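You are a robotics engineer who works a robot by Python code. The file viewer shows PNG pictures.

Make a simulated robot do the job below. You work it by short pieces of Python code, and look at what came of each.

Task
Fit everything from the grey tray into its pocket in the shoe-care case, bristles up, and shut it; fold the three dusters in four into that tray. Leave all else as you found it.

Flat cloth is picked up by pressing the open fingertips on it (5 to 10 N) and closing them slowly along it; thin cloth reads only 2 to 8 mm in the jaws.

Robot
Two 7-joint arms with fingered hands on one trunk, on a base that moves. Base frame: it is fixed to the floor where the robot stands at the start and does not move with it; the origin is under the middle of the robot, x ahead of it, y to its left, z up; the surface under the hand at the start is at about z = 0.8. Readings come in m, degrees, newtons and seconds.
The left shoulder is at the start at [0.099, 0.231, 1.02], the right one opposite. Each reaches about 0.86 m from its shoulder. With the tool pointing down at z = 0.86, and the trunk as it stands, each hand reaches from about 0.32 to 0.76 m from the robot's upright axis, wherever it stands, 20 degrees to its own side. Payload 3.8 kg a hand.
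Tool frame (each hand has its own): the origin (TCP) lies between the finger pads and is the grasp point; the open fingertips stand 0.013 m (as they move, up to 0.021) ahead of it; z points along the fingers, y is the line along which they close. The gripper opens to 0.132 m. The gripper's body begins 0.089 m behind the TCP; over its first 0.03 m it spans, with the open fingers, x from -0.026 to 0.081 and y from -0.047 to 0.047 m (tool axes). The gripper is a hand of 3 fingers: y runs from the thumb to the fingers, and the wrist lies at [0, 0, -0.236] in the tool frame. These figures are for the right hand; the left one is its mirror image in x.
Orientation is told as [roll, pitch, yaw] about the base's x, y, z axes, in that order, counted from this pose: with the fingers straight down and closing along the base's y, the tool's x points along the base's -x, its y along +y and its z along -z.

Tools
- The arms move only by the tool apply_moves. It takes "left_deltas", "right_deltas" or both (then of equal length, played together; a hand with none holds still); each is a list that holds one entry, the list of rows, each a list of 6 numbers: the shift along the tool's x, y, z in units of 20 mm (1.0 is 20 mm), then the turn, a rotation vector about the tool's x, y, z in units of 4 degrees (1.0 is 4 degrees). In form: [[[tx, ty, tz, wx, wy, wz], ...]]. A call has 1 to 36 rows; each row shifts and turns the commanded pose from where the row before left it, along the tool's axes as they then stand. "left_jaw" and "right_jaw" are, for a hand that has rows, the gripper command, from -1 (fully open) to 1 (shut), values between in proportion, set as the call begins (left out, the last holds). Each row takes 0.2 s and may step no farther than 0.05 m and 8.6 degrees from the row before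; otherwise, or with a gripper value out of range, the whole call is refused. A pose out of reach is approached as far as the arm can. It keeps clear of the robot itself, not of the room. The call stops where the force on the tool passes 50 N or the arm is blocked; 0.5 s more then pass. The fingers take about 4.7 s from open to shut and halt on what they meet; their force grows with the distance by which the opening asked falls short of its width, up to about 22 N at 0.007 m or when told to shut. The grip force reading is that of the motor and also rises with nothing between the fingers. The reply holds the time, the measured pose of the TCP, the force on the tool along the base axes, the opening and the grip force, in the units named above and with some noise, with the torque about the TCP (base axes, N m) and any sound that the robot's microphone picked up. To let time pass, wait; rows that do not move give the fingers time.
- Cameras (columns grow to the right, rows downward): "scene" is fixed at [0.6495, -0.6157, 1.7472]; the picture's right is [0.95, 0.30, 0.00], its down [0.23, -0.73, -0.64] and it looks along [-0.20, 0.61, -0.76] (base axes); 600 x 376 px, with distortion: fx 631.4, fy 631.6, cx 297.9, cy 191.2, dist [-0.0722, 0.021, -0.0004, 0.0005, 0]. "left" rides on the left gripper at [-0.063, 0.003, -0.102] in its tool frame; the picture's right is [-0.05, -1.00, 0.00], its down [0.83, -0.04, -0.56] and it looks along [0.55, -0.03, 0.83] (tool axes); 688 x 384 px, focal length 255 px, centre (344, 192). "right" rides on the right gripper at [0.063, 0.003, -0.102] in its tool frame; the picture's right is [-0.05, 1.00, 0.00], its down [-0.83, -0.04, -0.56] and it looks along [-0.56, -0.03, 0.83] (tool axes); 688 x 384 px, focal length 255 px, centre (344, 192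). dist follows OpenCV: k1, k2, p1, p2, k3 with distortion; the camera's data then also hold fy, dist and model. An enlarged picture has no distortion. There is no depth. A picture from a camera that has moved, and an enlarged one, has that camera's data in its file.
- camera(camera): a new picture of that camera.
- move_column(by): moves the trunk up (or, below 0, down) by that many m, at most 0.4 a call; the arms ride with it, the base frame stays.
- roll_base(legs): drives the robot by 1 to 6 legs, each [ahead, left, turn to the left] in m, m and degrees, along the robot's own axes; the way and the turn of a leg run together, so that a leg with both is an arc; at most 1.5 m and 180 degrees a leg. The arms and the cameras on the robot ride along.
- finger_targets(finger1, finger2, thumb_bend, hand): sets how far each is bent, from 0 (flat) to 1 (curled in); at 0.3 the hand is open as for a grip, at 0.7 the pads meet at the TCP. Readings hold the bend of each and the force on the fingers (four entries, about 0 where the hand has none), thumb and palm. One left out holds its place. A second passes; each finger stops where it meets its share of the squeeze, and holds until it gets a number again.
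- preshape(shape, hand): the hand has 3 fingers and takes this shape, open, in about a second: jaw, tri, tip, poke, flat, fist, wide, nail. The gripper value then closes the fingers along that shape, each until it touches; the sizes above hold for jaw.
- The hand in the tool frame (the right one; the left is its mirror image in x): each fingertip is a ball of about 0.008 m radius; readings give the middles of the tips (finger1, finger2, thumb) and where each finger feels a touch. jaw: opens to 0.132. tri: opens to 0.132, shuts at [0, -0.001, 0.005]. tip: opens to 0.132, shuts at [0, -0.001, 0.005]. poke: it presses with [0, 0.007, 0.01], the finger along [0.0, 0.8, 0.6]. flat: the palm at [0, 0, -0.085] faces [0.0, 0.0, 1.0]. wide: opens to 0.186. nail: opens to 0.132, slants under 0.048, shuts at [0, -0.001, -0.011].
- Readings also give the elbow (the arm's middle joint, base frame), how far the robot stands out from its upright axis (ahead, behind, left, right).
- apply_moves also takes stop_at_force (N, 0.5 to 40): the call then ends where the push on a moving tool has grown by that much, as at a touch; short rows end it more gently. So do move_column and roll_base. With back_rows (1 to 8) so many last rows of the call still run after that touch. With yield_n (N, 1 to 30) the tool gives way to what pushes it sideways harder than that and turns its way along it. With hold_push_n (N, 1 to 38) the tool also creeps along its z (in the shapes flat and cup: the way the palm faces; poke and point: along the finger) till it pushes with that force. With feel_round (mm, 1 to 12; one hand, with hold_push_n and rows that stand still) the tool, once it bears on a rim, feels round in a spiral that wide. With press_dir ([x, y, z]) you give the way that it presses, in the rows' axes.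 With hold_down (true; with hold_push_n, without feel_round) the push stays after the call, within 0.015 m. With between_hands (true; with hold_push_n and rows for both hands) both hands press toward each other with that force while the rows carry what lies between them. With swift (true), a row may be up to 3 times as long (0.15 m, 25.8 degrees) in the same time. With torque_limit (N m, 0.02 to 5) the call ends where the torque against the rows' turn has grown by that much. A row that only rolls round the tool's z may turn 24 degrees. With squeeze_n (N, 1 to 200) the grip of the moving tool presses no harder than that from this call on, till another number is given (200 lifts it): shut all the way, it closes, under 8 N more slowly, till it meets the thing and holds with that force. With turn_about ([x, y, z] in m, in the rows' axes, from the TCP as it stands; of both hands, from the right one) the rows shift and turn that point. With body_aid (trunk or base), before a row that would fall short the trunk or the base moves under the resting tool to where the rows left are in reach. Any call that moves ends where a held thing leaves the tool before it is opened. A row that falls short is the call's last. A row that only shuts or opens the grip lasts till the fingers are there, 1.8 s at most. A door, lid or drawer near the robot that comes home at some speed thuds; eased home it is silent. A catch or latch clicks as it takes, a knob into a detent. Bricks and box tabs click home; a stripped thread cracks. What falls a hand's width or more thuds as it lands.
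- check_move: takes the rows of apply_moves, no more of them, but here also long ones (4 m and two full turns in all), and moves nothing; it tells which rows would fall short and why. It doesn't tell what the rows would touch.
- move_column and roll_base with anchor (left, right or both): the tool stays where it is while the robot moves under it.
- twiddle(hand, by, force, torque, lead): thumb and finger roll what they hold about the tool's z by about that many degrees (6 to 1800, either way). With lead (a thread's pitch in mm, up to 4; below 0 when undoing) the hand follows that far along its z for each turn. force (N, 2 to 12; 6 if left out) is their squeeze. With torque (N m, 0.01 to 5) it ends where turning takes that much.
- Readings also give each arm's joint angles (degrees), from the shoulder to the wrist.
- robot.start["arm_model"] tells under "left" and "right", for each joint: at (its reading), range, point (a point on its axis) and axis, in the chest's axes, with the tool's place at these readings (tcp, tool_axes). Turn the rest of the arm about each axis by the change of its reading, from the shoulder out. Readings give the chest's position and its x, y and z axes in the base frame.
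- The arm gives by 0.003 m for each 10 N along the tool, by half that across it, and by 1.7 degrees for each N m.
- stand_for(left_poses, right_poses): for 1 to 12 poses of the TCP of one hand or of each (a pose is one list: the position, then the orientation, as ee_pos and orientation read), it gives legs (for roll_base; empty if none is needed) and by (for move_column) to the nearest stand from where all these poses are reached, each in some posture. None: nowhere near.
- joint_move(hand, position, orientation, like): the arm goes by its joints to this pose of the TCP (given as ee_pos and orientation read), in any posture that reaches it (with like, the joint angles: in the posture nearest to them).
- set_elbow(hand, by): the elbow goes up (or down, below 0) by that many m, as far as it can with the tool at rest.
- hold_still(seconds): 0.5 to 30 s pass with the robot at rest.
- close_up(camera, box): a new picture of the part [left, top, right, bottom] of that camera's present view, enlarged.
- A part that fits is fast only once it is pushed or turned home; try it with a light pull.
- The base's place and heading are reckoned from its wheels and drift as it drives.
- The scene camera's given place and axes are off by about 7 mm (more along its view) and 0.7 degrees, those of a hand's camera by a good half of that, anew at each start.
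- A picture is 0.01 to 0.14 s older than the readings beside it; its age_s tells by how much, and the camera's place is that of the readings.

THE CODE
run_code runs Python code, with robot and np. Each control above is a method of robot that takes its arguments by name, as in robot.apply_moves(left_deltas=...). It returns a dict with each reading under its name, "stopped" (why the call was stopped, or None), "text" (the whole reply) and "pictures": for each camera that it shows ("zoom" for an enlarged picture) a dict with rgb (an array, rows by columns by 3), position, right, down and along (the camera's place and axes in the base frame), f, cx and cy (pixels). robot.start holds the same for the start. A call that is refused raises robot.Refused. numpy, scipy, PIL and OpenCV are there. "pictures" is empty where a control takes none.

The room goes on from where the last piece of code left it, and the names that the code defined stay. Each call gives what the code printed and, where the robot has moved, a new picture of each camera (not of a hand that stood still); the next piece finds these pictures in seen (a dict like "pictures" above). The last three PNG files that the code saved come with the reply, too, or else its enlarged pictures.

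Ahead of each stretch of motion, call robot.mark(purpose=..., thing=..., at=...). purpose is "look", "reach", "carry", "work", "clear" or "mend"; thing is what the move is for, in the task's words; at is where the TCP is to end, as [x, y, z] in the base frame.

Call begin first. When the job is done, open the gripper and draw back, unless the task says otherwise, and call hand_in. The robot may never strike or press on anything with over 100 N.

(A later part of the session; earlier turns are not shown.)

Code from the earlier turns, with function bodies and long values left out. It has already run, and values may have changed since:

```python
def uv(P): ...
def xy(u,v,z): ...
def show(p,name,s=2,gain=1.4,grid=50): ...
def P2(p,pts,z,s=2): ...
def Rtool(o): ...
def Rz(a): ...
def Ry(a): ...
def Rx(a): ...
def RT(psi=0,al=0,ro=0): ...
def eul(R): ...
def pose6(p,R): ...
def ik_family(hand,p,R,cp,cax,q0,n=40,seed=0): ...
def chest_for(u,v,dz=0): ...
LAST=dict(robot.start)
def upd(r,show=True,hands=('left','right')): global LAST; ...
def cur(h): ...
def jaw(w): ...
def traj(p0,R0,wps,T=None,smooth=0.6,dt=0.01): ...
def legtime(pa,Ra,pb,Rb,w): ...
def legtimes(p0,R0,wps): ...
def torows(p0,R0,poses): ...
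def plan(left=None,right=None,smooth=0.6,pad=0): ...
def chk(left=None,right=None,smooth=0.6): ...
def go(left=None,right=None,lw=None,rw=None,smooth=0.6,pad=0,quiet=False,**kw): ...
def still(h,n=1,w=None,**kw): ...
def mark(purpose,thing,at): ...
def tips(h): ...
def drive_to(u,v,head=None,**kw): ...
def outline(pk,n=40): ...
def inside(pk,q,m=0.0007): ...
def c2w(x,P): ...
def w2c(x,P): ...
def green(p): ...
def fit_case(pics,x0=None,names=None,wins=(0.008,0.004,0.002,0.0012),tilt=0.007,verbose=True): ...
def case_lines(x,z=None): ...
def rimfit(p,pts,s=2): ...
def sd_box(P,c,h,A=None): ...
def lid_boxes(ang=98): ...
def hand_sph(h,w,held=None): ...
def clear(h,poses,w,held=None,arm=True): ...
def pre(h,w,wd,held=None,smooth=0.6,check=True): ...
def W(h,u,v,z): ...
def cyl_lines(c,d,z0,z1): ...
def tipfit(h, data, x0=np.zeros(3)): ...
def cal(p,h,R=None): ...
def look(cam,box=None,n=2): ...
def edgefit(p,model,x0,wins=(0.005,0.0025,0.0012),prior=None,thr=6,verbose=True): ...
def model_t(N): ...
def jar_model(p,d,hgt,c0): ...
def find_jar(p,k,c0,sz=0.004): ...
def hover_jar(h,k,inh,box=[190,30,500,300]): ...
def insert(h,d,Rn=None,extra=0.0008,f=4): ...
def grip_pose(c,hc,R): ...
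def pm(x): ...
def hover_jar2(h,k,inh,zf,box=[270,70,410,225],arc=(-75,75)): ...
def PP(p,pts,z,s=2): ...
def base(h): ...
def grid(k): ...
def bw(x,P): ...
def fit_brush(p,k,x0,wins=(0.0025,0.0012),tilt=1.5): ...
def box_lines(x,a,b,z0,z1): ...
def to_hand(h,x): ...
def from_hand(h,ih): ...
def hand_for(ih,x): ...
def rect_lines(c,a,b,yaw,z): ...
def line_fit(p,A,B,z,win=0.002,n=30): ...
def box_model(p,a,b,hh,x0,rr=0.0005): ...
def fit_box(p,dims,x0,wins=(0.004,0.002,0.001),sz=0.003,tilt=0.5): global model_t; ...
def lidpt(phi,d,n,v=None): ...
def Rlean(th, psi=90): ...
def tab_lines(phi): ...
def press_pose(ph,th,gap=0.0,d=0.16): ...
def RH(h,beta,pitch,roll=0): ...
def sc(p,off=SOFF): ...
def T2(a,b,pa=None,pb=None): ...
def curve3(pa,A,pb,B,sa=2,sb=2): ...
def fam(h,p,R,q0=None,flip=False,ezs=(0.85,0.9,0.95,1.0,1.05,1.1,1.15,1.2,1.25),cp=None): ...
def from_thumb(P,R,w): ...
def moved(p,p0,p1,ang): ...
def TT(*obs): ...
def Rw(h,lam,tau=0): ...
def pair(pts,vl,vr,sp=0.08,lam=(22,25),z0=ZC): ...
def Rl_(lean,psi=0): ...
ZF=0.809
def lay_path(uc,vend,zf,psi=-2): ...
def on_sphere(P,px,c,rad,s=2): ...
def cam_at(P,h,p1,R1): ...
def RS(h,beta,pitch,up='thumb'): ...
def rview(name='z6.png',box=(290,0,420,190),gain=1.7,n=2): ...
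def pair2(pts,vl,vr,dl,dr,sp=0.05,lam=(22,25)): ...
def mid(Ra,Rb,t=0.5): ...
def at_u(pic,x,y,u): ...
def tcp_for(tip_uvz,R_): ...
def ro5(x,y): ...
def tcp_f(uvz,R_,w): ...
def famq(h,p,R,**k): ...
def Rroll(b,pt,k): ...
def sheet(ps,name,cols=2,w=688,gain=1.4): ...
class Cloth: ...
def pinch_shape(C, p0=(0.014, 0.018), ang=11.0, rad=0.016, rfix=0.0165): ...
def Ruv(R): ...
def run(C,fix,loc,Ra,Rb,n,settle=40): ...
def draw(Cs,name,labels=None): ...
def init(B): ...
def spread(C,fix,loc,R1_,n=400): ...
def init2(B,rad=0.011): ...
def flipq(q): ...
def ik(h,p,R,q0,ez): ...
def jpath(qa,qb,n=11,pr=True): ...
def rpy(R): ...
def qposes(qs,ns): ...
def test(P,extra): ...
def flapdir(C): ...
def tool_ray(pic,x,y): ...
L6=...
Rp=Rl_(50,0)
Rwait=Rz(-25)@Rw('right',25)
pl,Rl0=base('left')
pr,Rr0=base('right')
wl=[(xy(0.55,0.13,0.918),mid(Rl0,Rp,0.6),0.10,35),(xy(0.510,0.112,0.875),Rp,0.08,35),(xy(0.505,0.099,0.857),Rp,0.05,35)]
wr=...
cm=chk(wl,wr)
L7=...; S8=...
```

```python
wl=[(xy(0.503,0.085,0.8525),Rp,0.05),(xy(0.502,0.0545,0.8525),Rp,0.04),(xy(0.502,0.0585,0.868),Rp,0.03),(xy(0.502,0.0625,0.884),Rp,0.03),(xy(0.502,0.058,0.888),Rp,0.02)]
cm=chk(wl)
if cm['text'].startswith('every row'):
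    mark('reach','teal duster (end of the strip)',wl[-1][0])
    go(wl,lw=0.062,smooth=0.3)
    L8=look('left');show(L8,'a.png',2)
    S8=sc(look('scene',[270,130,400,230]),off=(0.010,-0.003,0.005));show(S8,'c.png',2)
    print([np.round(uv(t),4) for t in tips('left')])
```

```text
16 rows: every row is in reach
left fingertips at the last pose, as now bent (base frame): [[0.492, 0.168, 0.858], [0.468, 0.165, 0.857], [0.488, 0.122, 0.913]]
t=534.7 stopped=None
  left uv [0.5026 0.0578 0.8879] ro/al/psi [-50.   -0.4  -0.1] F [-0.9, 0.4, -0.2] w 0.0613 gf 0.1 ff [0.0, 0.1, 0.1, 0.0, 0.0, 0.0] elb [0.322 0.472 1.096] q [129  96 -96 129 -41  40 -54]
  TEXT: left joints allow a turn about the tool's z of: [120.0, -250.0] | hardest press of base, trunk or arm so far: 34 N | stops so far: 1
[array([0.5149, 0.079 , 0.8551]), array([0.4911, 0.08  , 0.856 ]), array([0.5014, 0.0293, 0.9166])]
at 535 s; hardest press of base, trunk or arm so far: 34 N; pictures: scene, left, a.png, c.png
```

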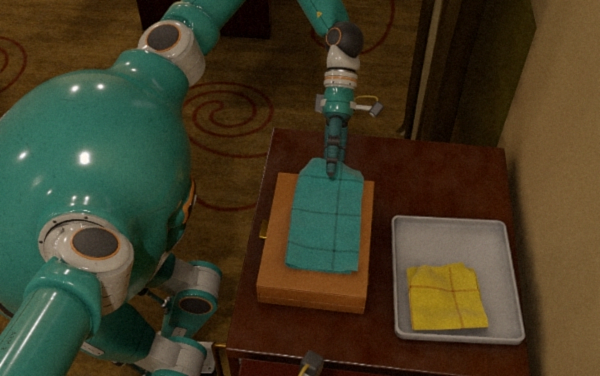

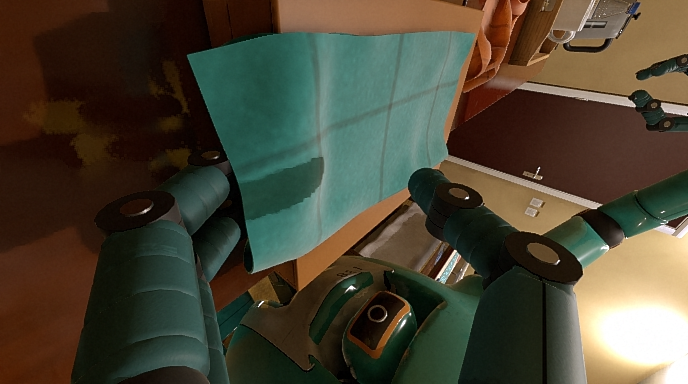

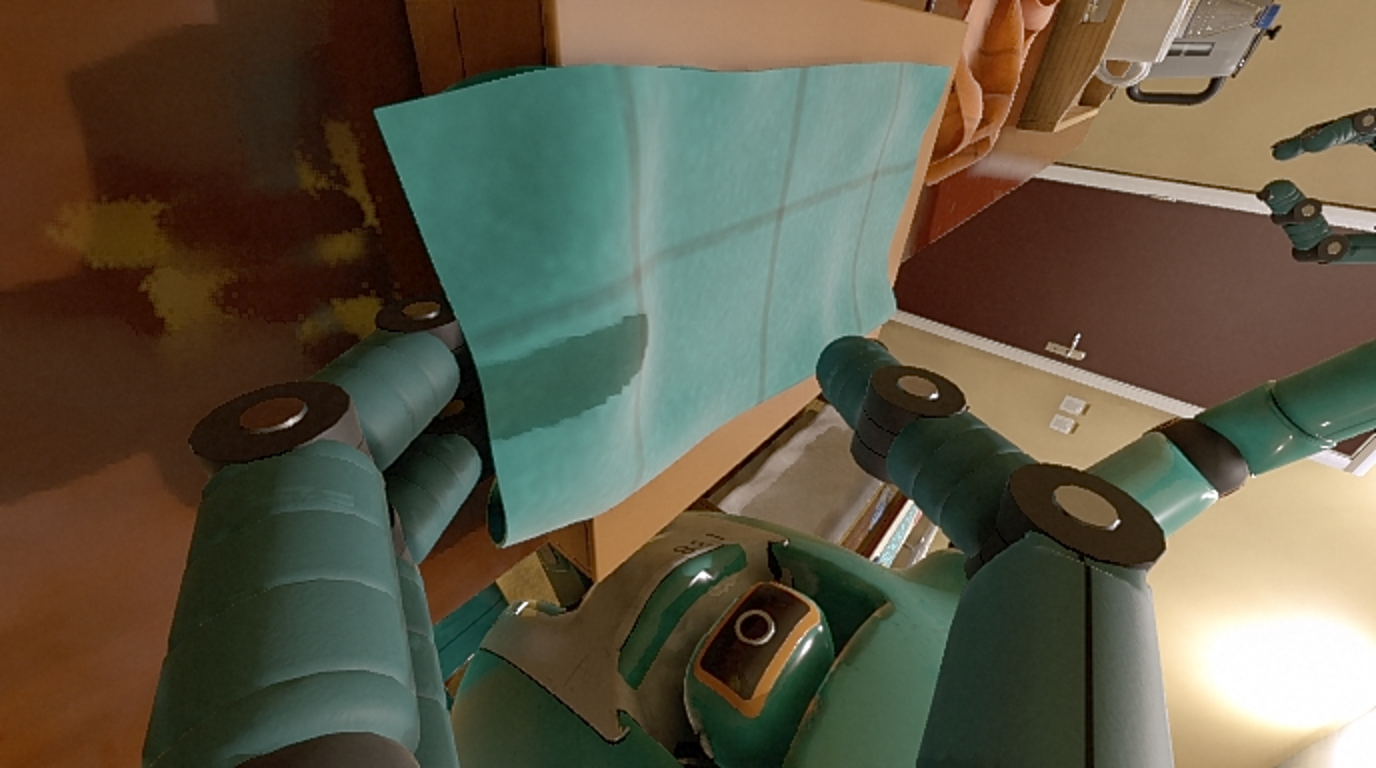

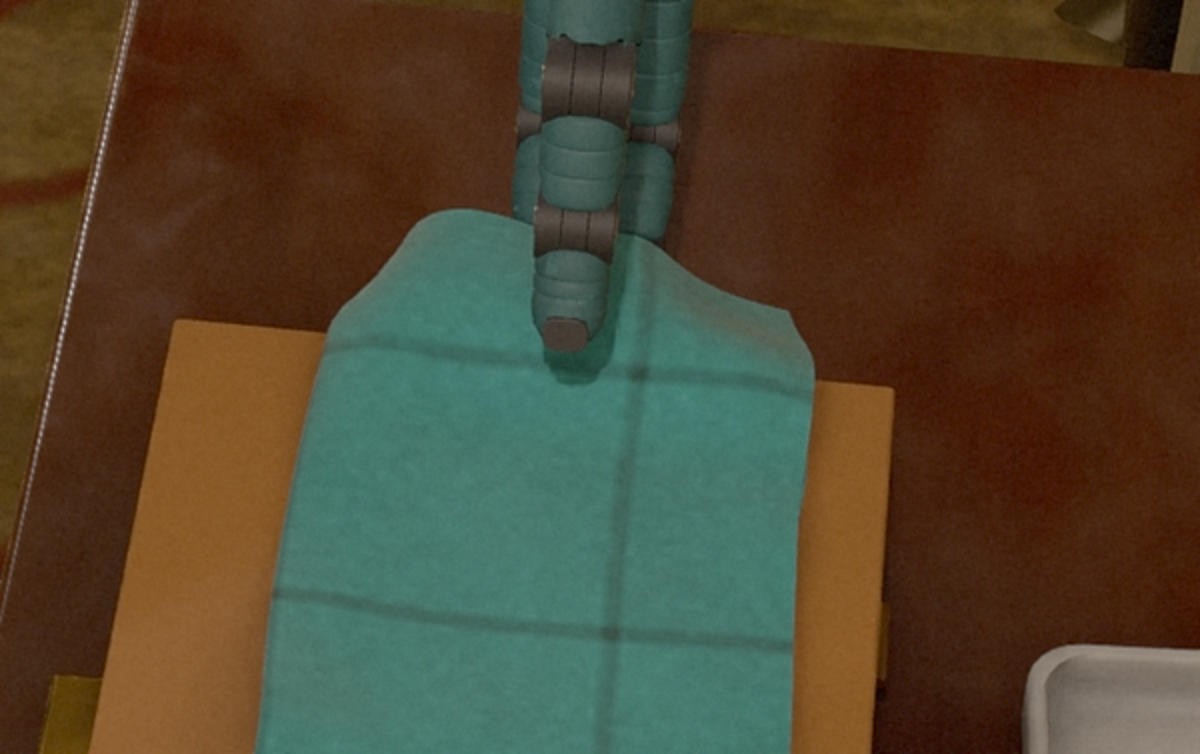

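```python
wl=[(xy(0.502,0.077,0.8765),Rp,0.0105)]
mark('work','teal duster (pinch the end)',wl[-1][0])
go(wl,lw=0.0,smooth=0.2,pad=3,squeeze_n=9)
L8=look('left');show(L8,'a.png',2)
S8=sc(look('scene',[270,130,400,290]),off=(0.010,-0.003,0.005));show(S8,'c.png',2)
print([np.round(uv(t),4) for t in tips('left')])
```

```text
t=537.9 stopped=None
  left uv [0.5009 0.0774 0.877 ] ro/al/psi [-50.1   0.1  -0.1] F [-0.9, 0.3, -0.3] w 0.0 gf 9.6 ff [0.0, 0.0, 0.0, 0.1, 0.0, 0.0] elb [0.31  0.479 1.092] q [126  99 -96 128 -39  41 -59]
  TEXT: left joints allow a turn about the tool's z of: [120.0, -250.0] | hardest press of base, trunk or arm so far: 34 N | stops so far: 1
[array([0.5125, 0.0766, 0.8668]), array([0.4891, 0.0761, 0.8681]), array([0.5015, 0.068 , 0.878 ])]
at 538 s; hardest press of base, trunk or arm so far: 34 N; pictures: scene, left, a.png, c.png
```

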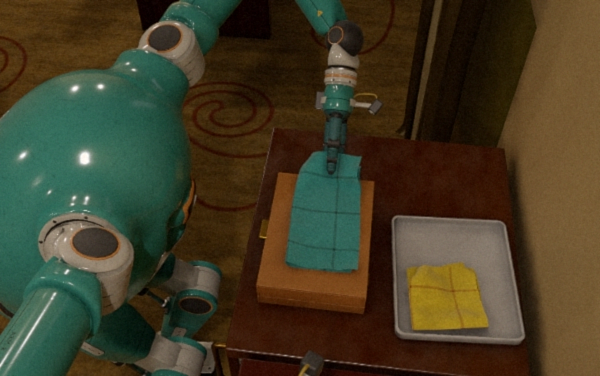

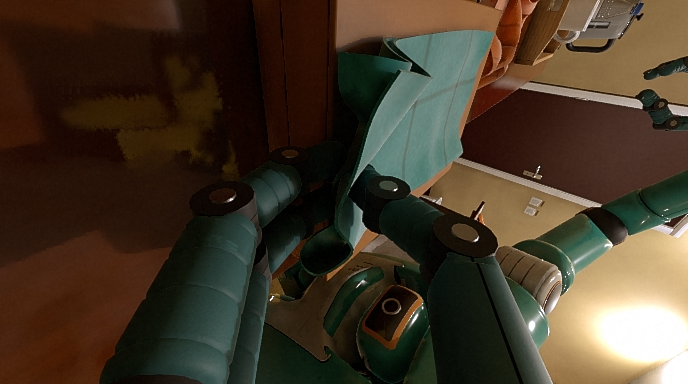

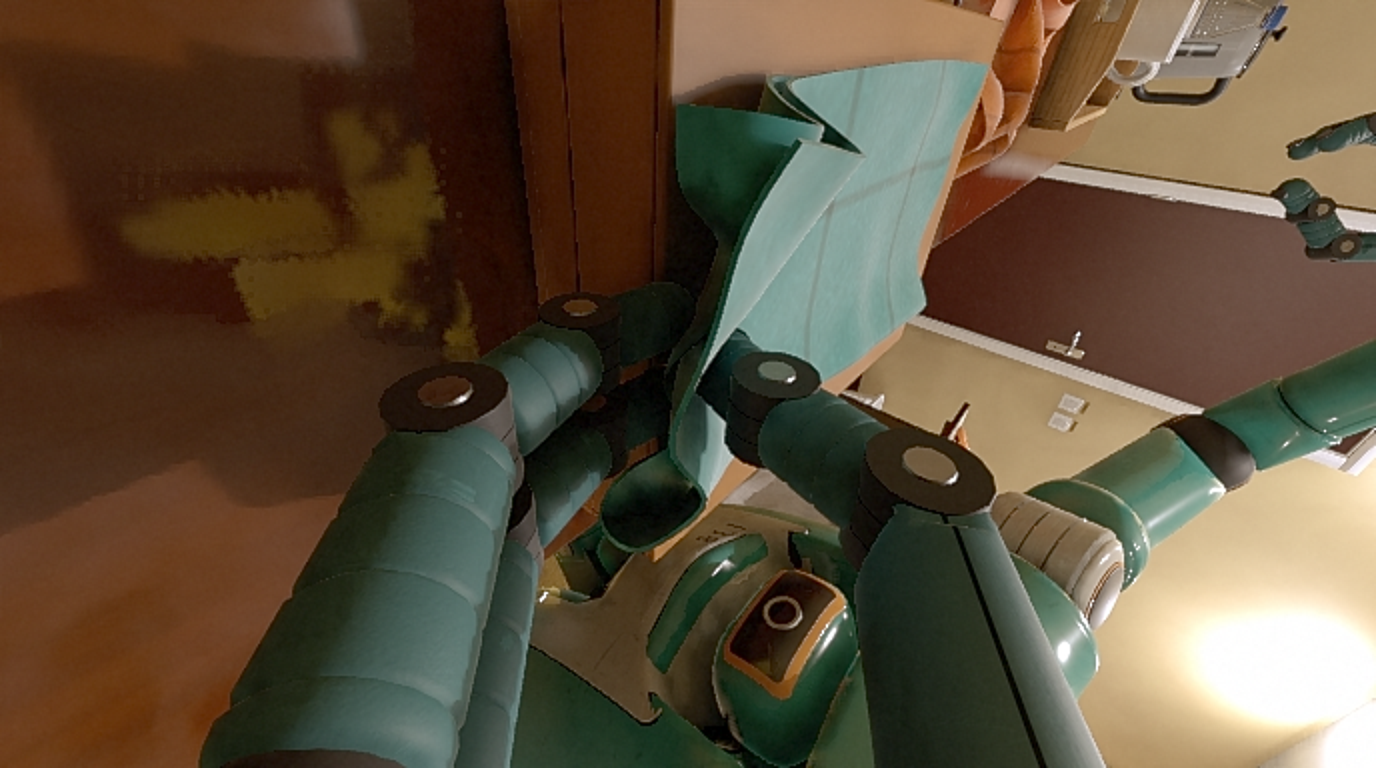

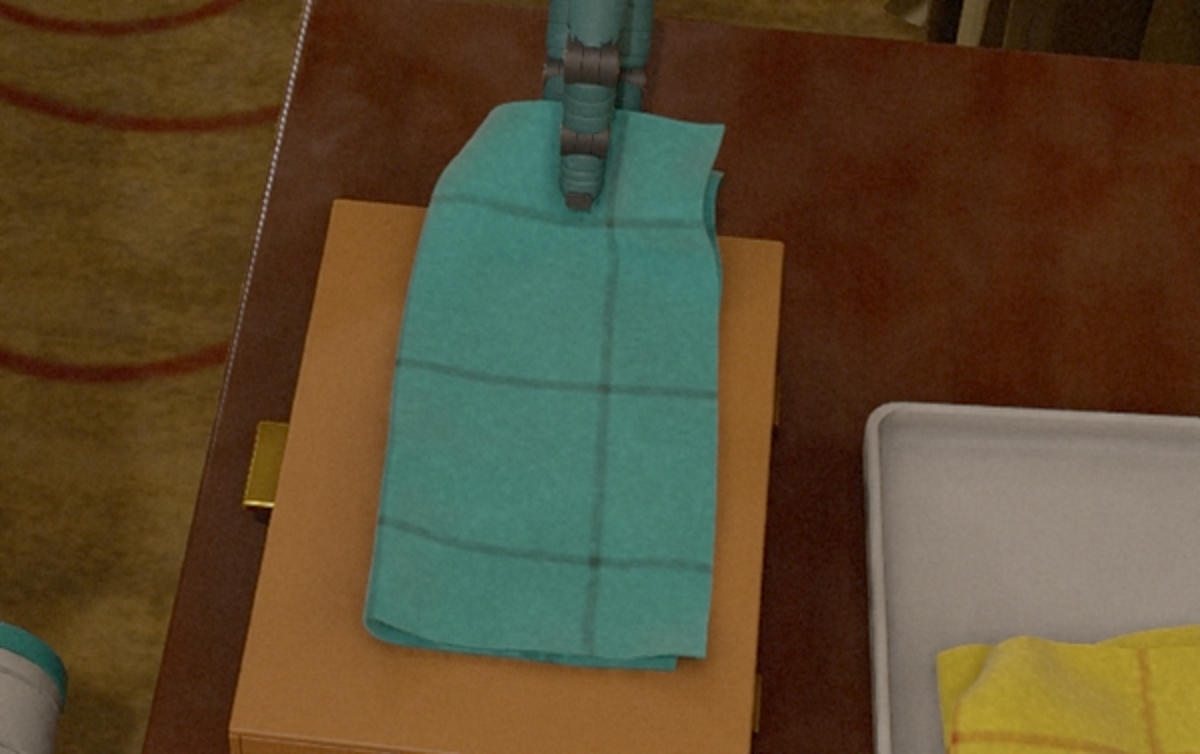

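```python
Rq=Rl_(40,0)
wl=[(xy(0.501,0.078,0.886),Rp,0.04),(xy(0.499,0.052,0.95),mid(Rp,Rq,0.3),0.08),(xy(0.495,-0.02,1.05),mid(Rp,Rq,0.7),0.10),(xy(0.52,-0.06,1.115),Rq,0.10),(xy(0.64,-0.02,1.11),Rq,0.11),(xy(0.71,0.003,1.08),Rq,0.08),(xy(0.730,0.01,1.065),Rq,0.04)]
cm=chk(wl)
if cm['text'].startswith('every row'):
    mark('carry','teal duster',wl[-1][0])
    go(wl,pad=2)
    L9=look('left');show(L9,'a.png',2)
    S9=sc(look('scene',[370,120,560,350]),off=(0.010,-0.003,0.005));show(S9,'c.png',2)
    R9=look('right');show(R9,'b.png',2)
```

```text
33 rows: every row is in reach
left fingertips at the last pose, as now bent (base frame): [[0.729, 0.145, 1.054], [0.705, 0.14, 1.055], [0.719, 0.133, 1.064]]
t=545.2 stopped=None
  left uv [0.7312 0.0096 1.0637] ro/al/psi [-39.6   0.3   0.2] F [-0.9, 0.3, -0.6] w 0.0 gf 9.2 ff [0.1, 0.0, 0.0, 0.0, 0.0, 0.1] elb [0.473 0.268 1.141] q [140  50 -80  46 -44  88 -56]
  TEXT: left joints allow a turn about the tool's z of: [120.0, -250.0] | hardest press of base, trunk or arm so far: 34 N | stops so far: 1
at 546 s; hardest press of base, trunk or arm so far: 34 N; pictures: scene, left, a.png, c.png, b.png
```

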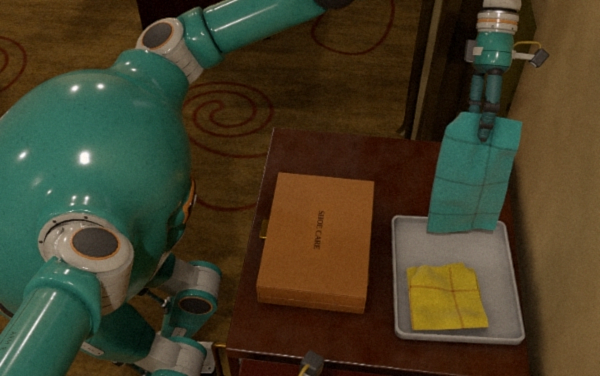

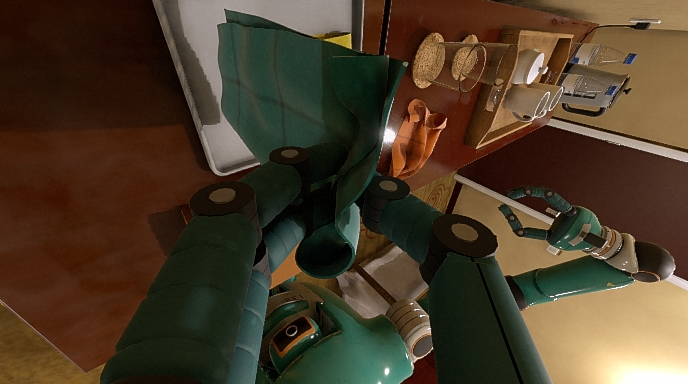

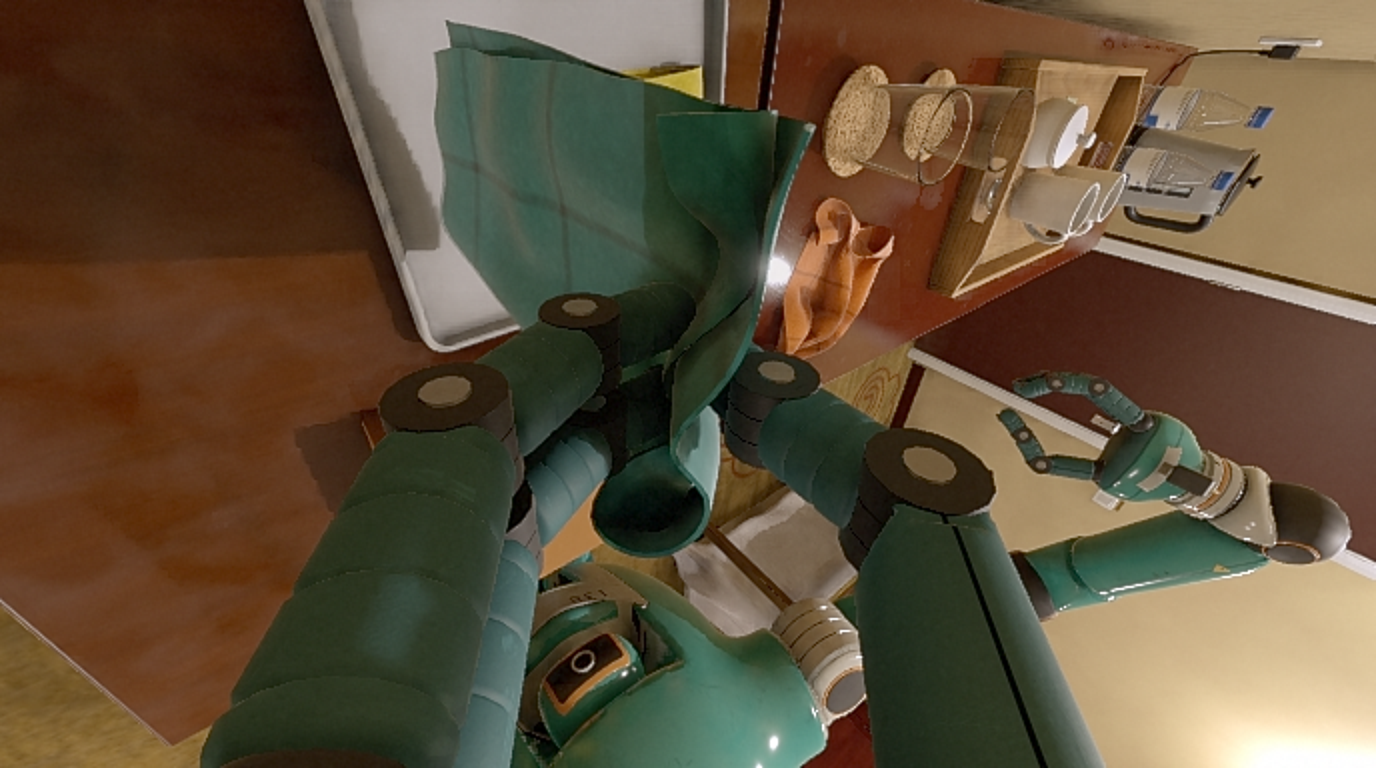

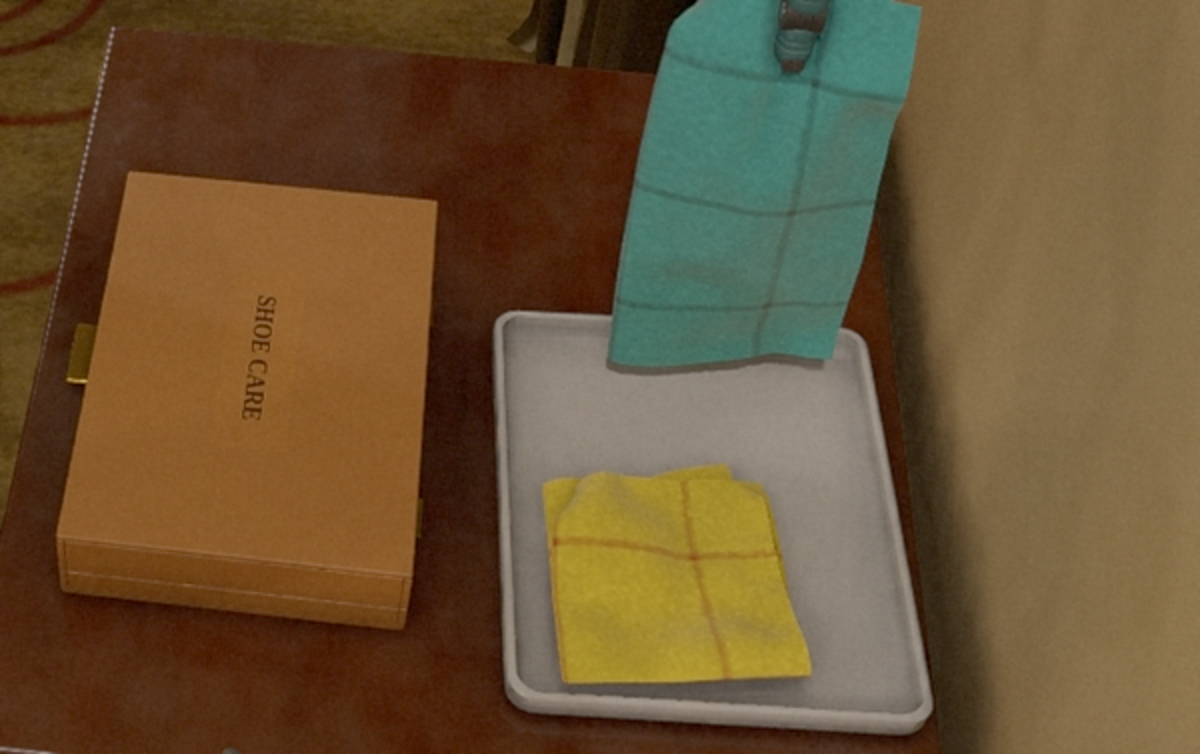

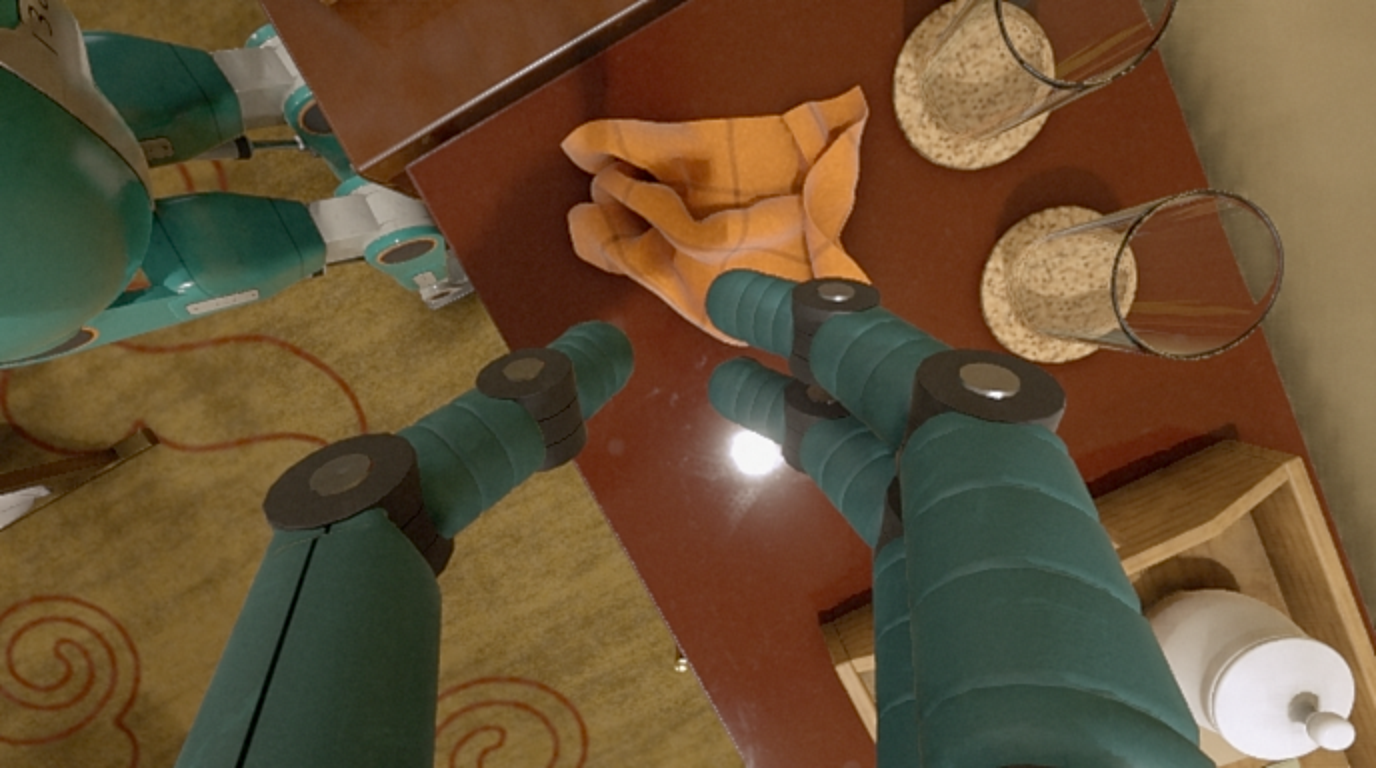

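```python
p,R=cur('left')
print('bottom far corner (outer layer)',TT((L9,447,21),(S9,832,359)))
print('bottom stripe',TT((L9,441,160),(S9,756,356)))
print('bottom near',TT((L9,443,228),(S9,609,362)))
print('top far corner',TT((L9,813,125),(S9,922,7)))
print('yellow',P2(S9,[(543,483),(604,472),(655,477),(729,464),(762,485),(810,675),(563,683)],0.815))
for z in (0.83,0.84,0.85): print(z,P2(S9,[(609,362),(690,366),(756,356),(832,359)],z))
```

```text
bottom far corner (outer layer) (array([ 0.7993, -0.0201,  0.8543]), [0.0019, 0.0019], array([-0.069 ,  0.1102,  0.1801]))
bottom stripe (array([ 0.7508, -0.0122,  0.8464]), [0.0123, 0.0123], array([-0.0206,  0.1216,  0.1812]))
bottom near (array([ 0.6908, -0.009 ,  0.8129]), [0.0049, 0.0049], array([0.0392, 0.1458, 0.2051]))
top far corner (array([0.7884, 0.0105, 1.0882]), [0.0013, 0.0013], array([-0.057 , -0.0152, -0.0196]))
yellow [[ 0.6502 -0.0951  0.815 ]
 [ 0.6832 -0.0837  0.815 ]
 [ 0.7108 -0.0834  0.815 ]
 [ 0.7513 -0.0697  0.815 ]
 [ 0.7686 -0.0812  0.815 ]
 [ 0.7868 -0.1942  0.815 ]
 [ 0.6623 -0.2147  0.815 ]]
0.83 [[ 0.6838 -0.0194  0.83  ]
 [ 0.7289 -0.0165  0.83  ]
 [ 0.766  -0.0047  0.83  ]
 [ 0.8083 -0.0014  0.83  ]]
0.84 [[ 0.6823 -0.0271  0.84  ]
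 [ 0.7268 -0.0242  0.84  ]
 [ 0.7635 -0.0125  0.84  ]
 [ 0.8053 -0.0092  0.84  ]]
0.85 [[ 0.6807 -0.0348  0.85  ]
 [ 0.7248 -0.0319  0.85  ]
 [ 0.761  -0.0203  0.85  ]
 [ 0.8024 -0.0171  0.85  ]]
at 546 s; hardest press of base, trunk or arm so far: 34 N; pictures: none, as the robot has not moved
```

```python
Rq3=Rl_(40,2)
pts=[(0.727,0.008,0.226),(0.727,-0.030,0.206),(0.729,-0.090,0.158),(0.731,-0.146,0.111)]
wl=[(xy(a,b,ZF+h),Rq3,0.055) for a,b,h in pts]
cm=chk(wl)
if cm['text'].startswith('every row'):
    mark('work','teal duster (second fold, in the tray)',wl[-1][0])
    go(wl,pad=1)
    L9=look('left');show(L9,'a.png',2)
    S9=sc(look('scene',[380,190,560,350]),off=(0.010,-0.003,0.005));show(S9,'c.png',2)
```

```text
24 rows: every row is in reach
left fingertips at the last pose, as now bent (base frame): [[0.757, -0.008, 0.911], [0.734, -0.014, 0.912], [0.747, -0.02, 0.921]]
t=550.8 stopped=None
  left uv [ 0.7312 -0.1461  0.9208] ro/al/psi [-40.2  -0.3   2. ] F [-0.9, 0.4, -0.6] w 0.0 gf 8.9 ff [0.0, 0.0, 0.0, 0.0, 0.0, 0.1] elb [0.502 0.205 1.08 ] q [132  36 -84  56 -49  63 -47]
  TEXT: left joints allow a turn about the tool's z of: [130.0, -250.0] | hardest press of base, trunk or arm so far: 34 N | stops so far: 1
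at 551 s; hardest press of base, trunk or arm so far: 34 N; pictures: scene, left, a.png, c.png
```

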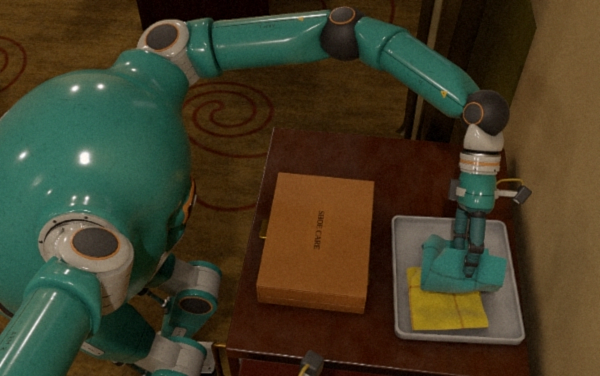

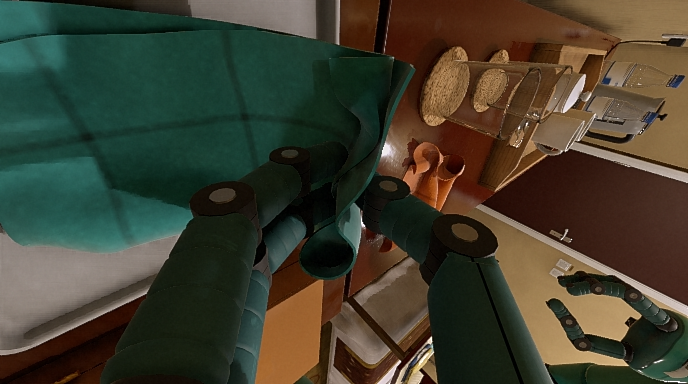

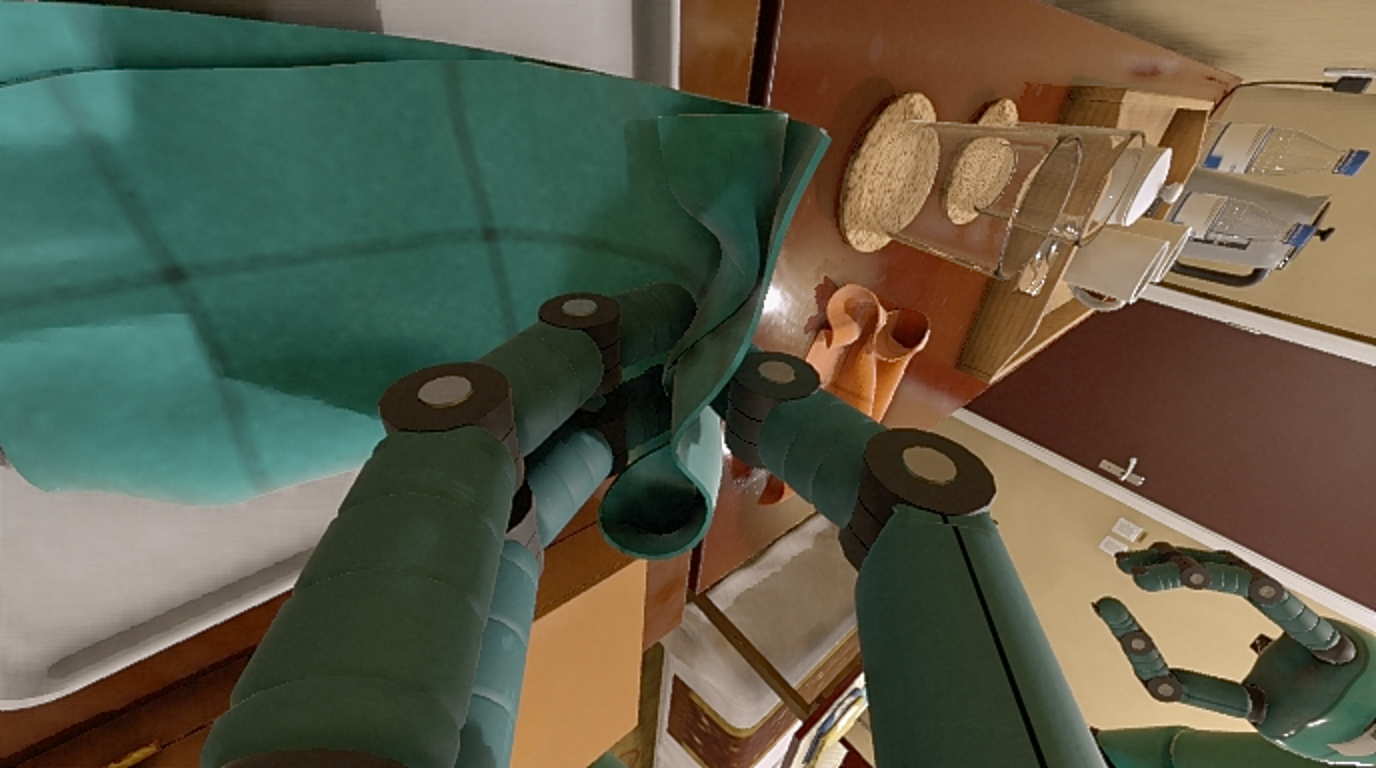

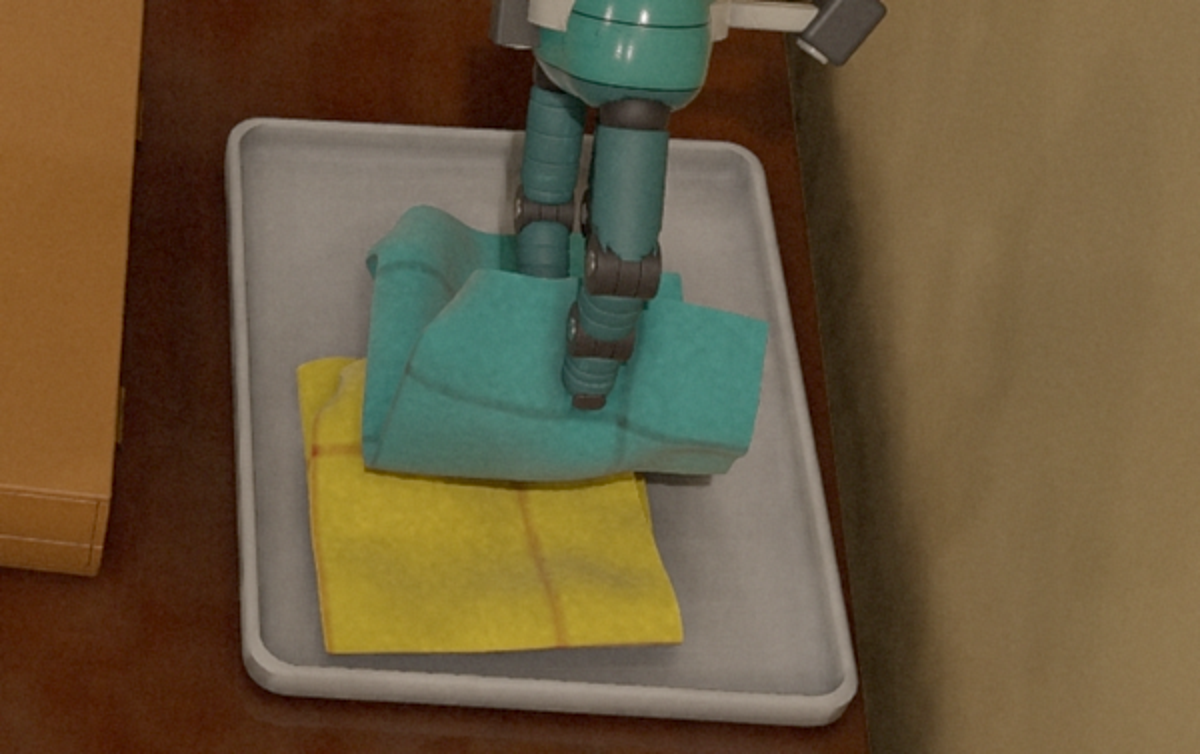

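```python
Z1=sc(look('scene',[410,222,510,300],4),off=(0.010,-0.003,0.005));show(Z1,'c.png',2,gain=1.5)
Z2=look('left',[0,130,200,300],3);show(Z2,'a.png',2)
Z3=look('right',[200,0,500,120],3);show(Z3,'b.png',2)
```

```text
at 551 s; hardest press of base, trunk or arm so far: 34 N; pictures: c.png, a.png, b.png
```

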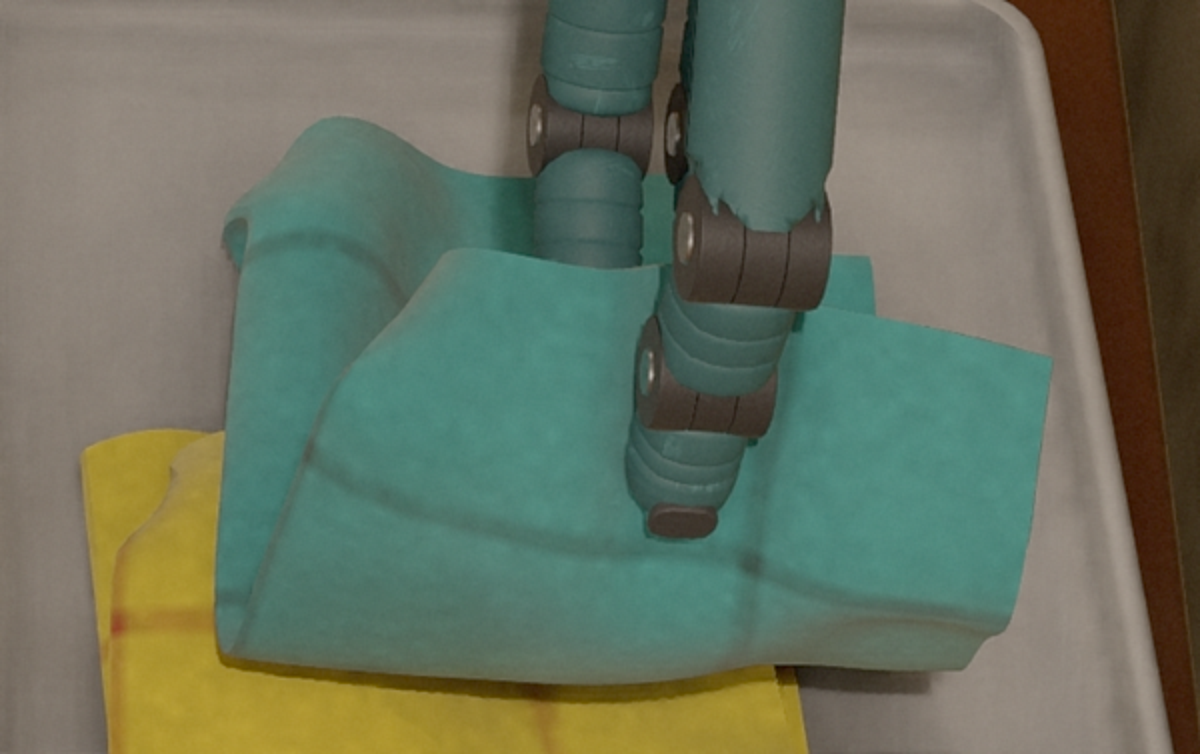

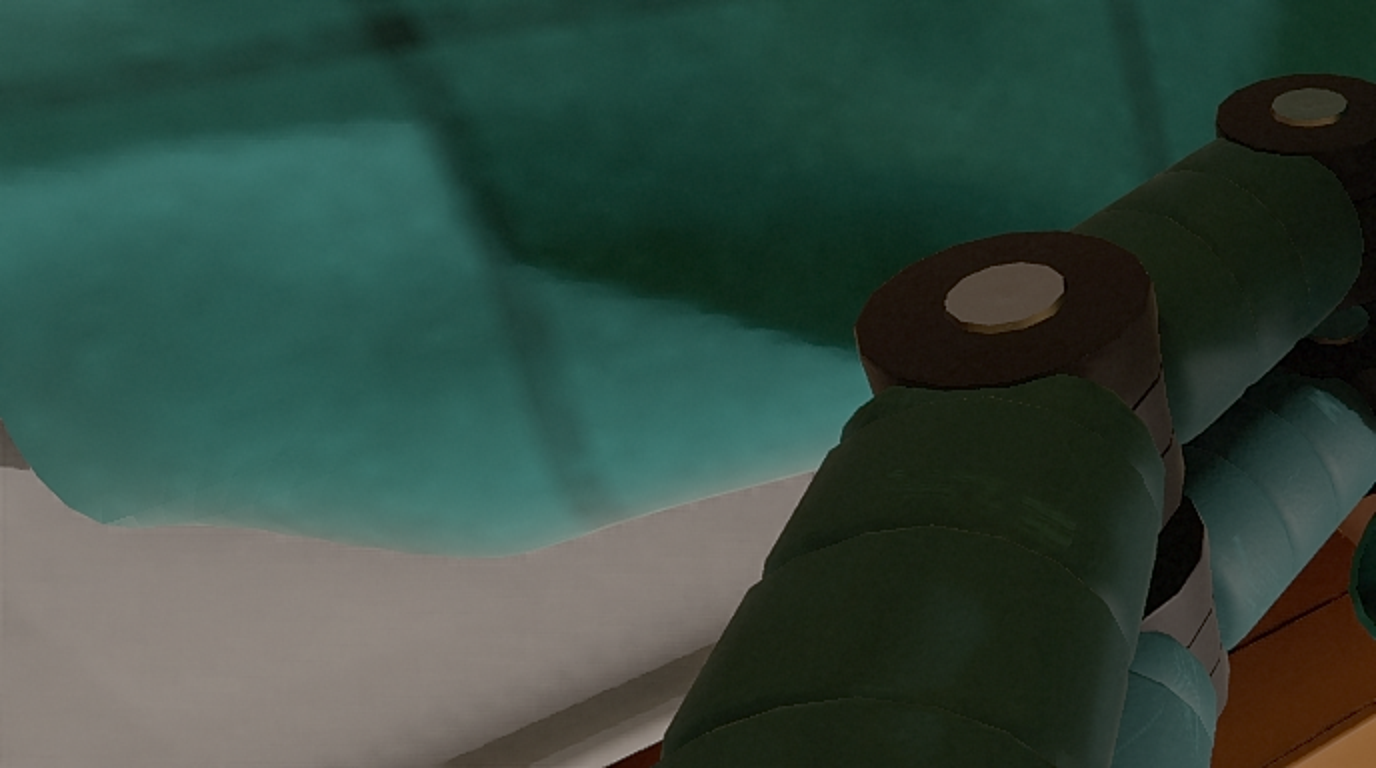

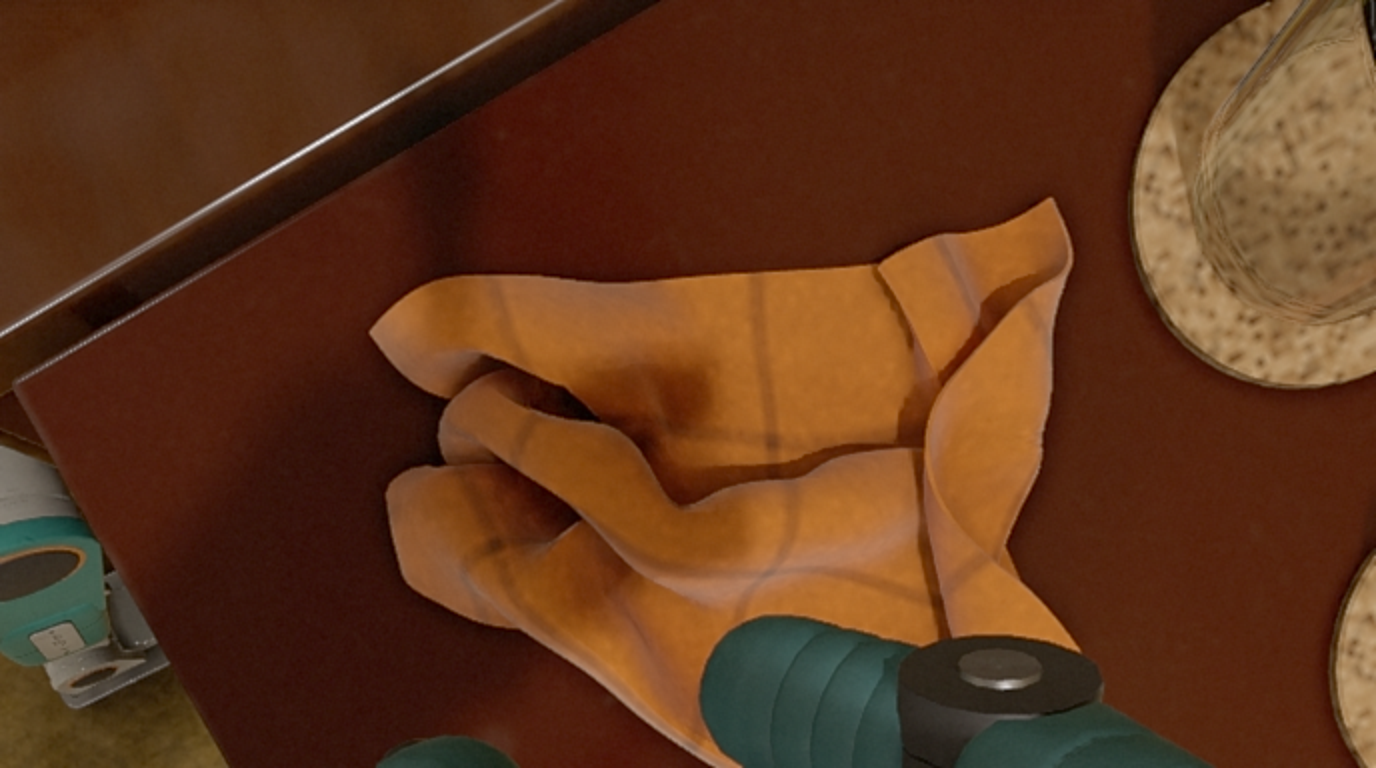

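```python
p,R=cur('left')
print('stripe near end',TT((Z2,600,515),(Z1,262,243)))
print('loop end',TT((Z2,105,522),(Z1,325,118)))
print('bulge',TT((Z2,490,555),(Z1,235,205)))
print('mid stripe near',P2(Z1,[(217,605)],0.83))
for z in (0.811,0.815,0.825,0.835): print(z,P2(Z1,[(222,232),(335,117),(440,167),(520,178),(660,175),(830,256),(870,258),(876,312)],z))
print('cross L',P2(L9,[(175,273),(488,235)],0.815),P2(L9,[(175,273),(488,235)],0.825))
print('far edge L',P2(L9,[(0,88),(45,78),(130,70),(0,2),(200,16)],0.813))
```

```text
stripe near end (array([ 0.6795, -0.0614,  0.8377]), [0.0001, 0.0001], array([0.0492, 0.1195, 0.0075]))
loop end (array([ 0.6928, -0.0234,  0.8281]), [0.0002, 0.0002], array([ 0.0346,  0.1544, -0.0093]))
bulge (array([ 0.6753, -0.0495,  0.8325]), [0.0001, 0.0001], array([0.053 , 0.132 , 0.0037]))
mid stripe near [[ 0.6725 -0.1357  0.83  ]]
0.811 [[ 0.676  -0.0403  0.811 ]
 [ 0.6976 -0.0102  0.811 ]
 [ 0.7175 -0.0196  0.811 ]
 [ 0.7327 -0.0203  0.811 ]
 [ 0.7594 -0.0161  0.811 ]
 [ 0.7905 -0.0312  0.811 ]
 [ 0.798  -0.0307  0.811 ]
 [ 0.7983 -0.0431  0.811 ]]
0.815 [[ 0.6754 -0.0432  0.815 ]
 [ 0.697  -0.0132  0.815 ]
 [ 0.7168 -0.0226  0.815 ]
 [ 0.7319 -0.0233  0.815 ]
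 [ 0.7584 -0.0192  0.815 ]
 [ 0.7895 -0.0341  0.815 ]
 [ 0.7969 -0.0336  0.815 ]
 [ 0.7972 -0.046   0.815 ]]
0.825 [[ 0.674  -0.0505  0.825 ]
 [ 0.6953 -0.0208  0.825 ]
 [ 0.7149 -0.0301  0.825 ]
 [ 0.7298 -0.0308  0.825 ]
 [ 0.7561 -0.0267  0.825 ]
 [ 0.7868 -0.0415  0.825 ]
 [ 0.7942 -0.041   0.825 ]
 [ 0.7945 -0.0533  0.825 ]]
0.835 [[ 0.6725 -0.0578  0.835 ]
 [ 0.6936 -0.0284  0.835 ]
 [ 0.7129 -0.0376  0.835 ]
 [ 0.7277 -0.0383  0.835 ]
 [ 0.7537 -0.0342  0.835 ]
 [ 0.7841 -0.0489  0.835 ]
 [ 0.7914 -0.0484  0.835 ]
 [ 0.7917 -0.0605  0.835 ]]
cross L [[ 0.737  -0.062   0.815 ]
 [ 0.7365 -0.1436  0.815 ]] [[ 0.7401 -0.0629  0.825 ]
 [ 0.7396 -0.1399  0.825 ]]
far edge L [[ 0.7778 -0.0494  0.813 ]
 [ 0.7799 -0.0564  0.813 ]
 [ 0.782  -0.0699  0.813 ]
 [ 0.7926 -0.0555  0.813 ]
 [ 0.7933 -0.0855  0.813 ]]
at 551 s; hardest press of base, trunk or arm so far: 34 N; pictures: none, as the robot has not moved
```

```python
Rf=Rl_(35,0)
pts=[(0.7315,-0.122,0.105,0.25),(0.732,-0.092,0.086,0.55),(0.7325,-0.068,0.062,0.85),(0.7325,-0.057,0.044,1.0)]
wl=[(xy(a,b,ZF+h),mid(Rq3,Rf,t),0.045) for a,b,h,t in pts]
cm=chk(wl)
if cm['text'].startswith('every row'):
    mark('work','teal duster (second fold, in the tray)',wl[-1][0])
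    go(wl,pad=1)
    L9=look('left');show(L9,'a.png',2)
    Z1=sc(look('scene',[400,205,530,310],3),off=(0.010,-0.003,0.005));show(Z1,'c.png',2,gain=1.5)
```

```text
16 rows: every row is in reach
left fingertips at the last pose, as now bent (base frame): [[0.742, 0.08, 0.843], [0.718, 0.075, 0.844], [0.732, 0.067, 0.852]]
t=554.2 stopped=None
  left uv [ 0.7316 -0.0567  0.8527] ro/al/psi [-35.2   0.1   0.3] F [-0.8, 0.1, -0.6] w 0.0 gf 9.0 ff [0.1, 0.0, 0.0, 0.0, 0.1, 0.0] elb [0.497 0.265 1.058] q [126  46 -87  64 -50  63 -53]
  TEXT: left joints allow a turn about the tool's z of: [120.0, -260.0] | hardest press of base, trunk or arm so far: 34 N | stops so far: 1
at 554 s; hardest press of base, trunk or arm so far: 34 N; pictures: scene, left, a.png, c.png
```

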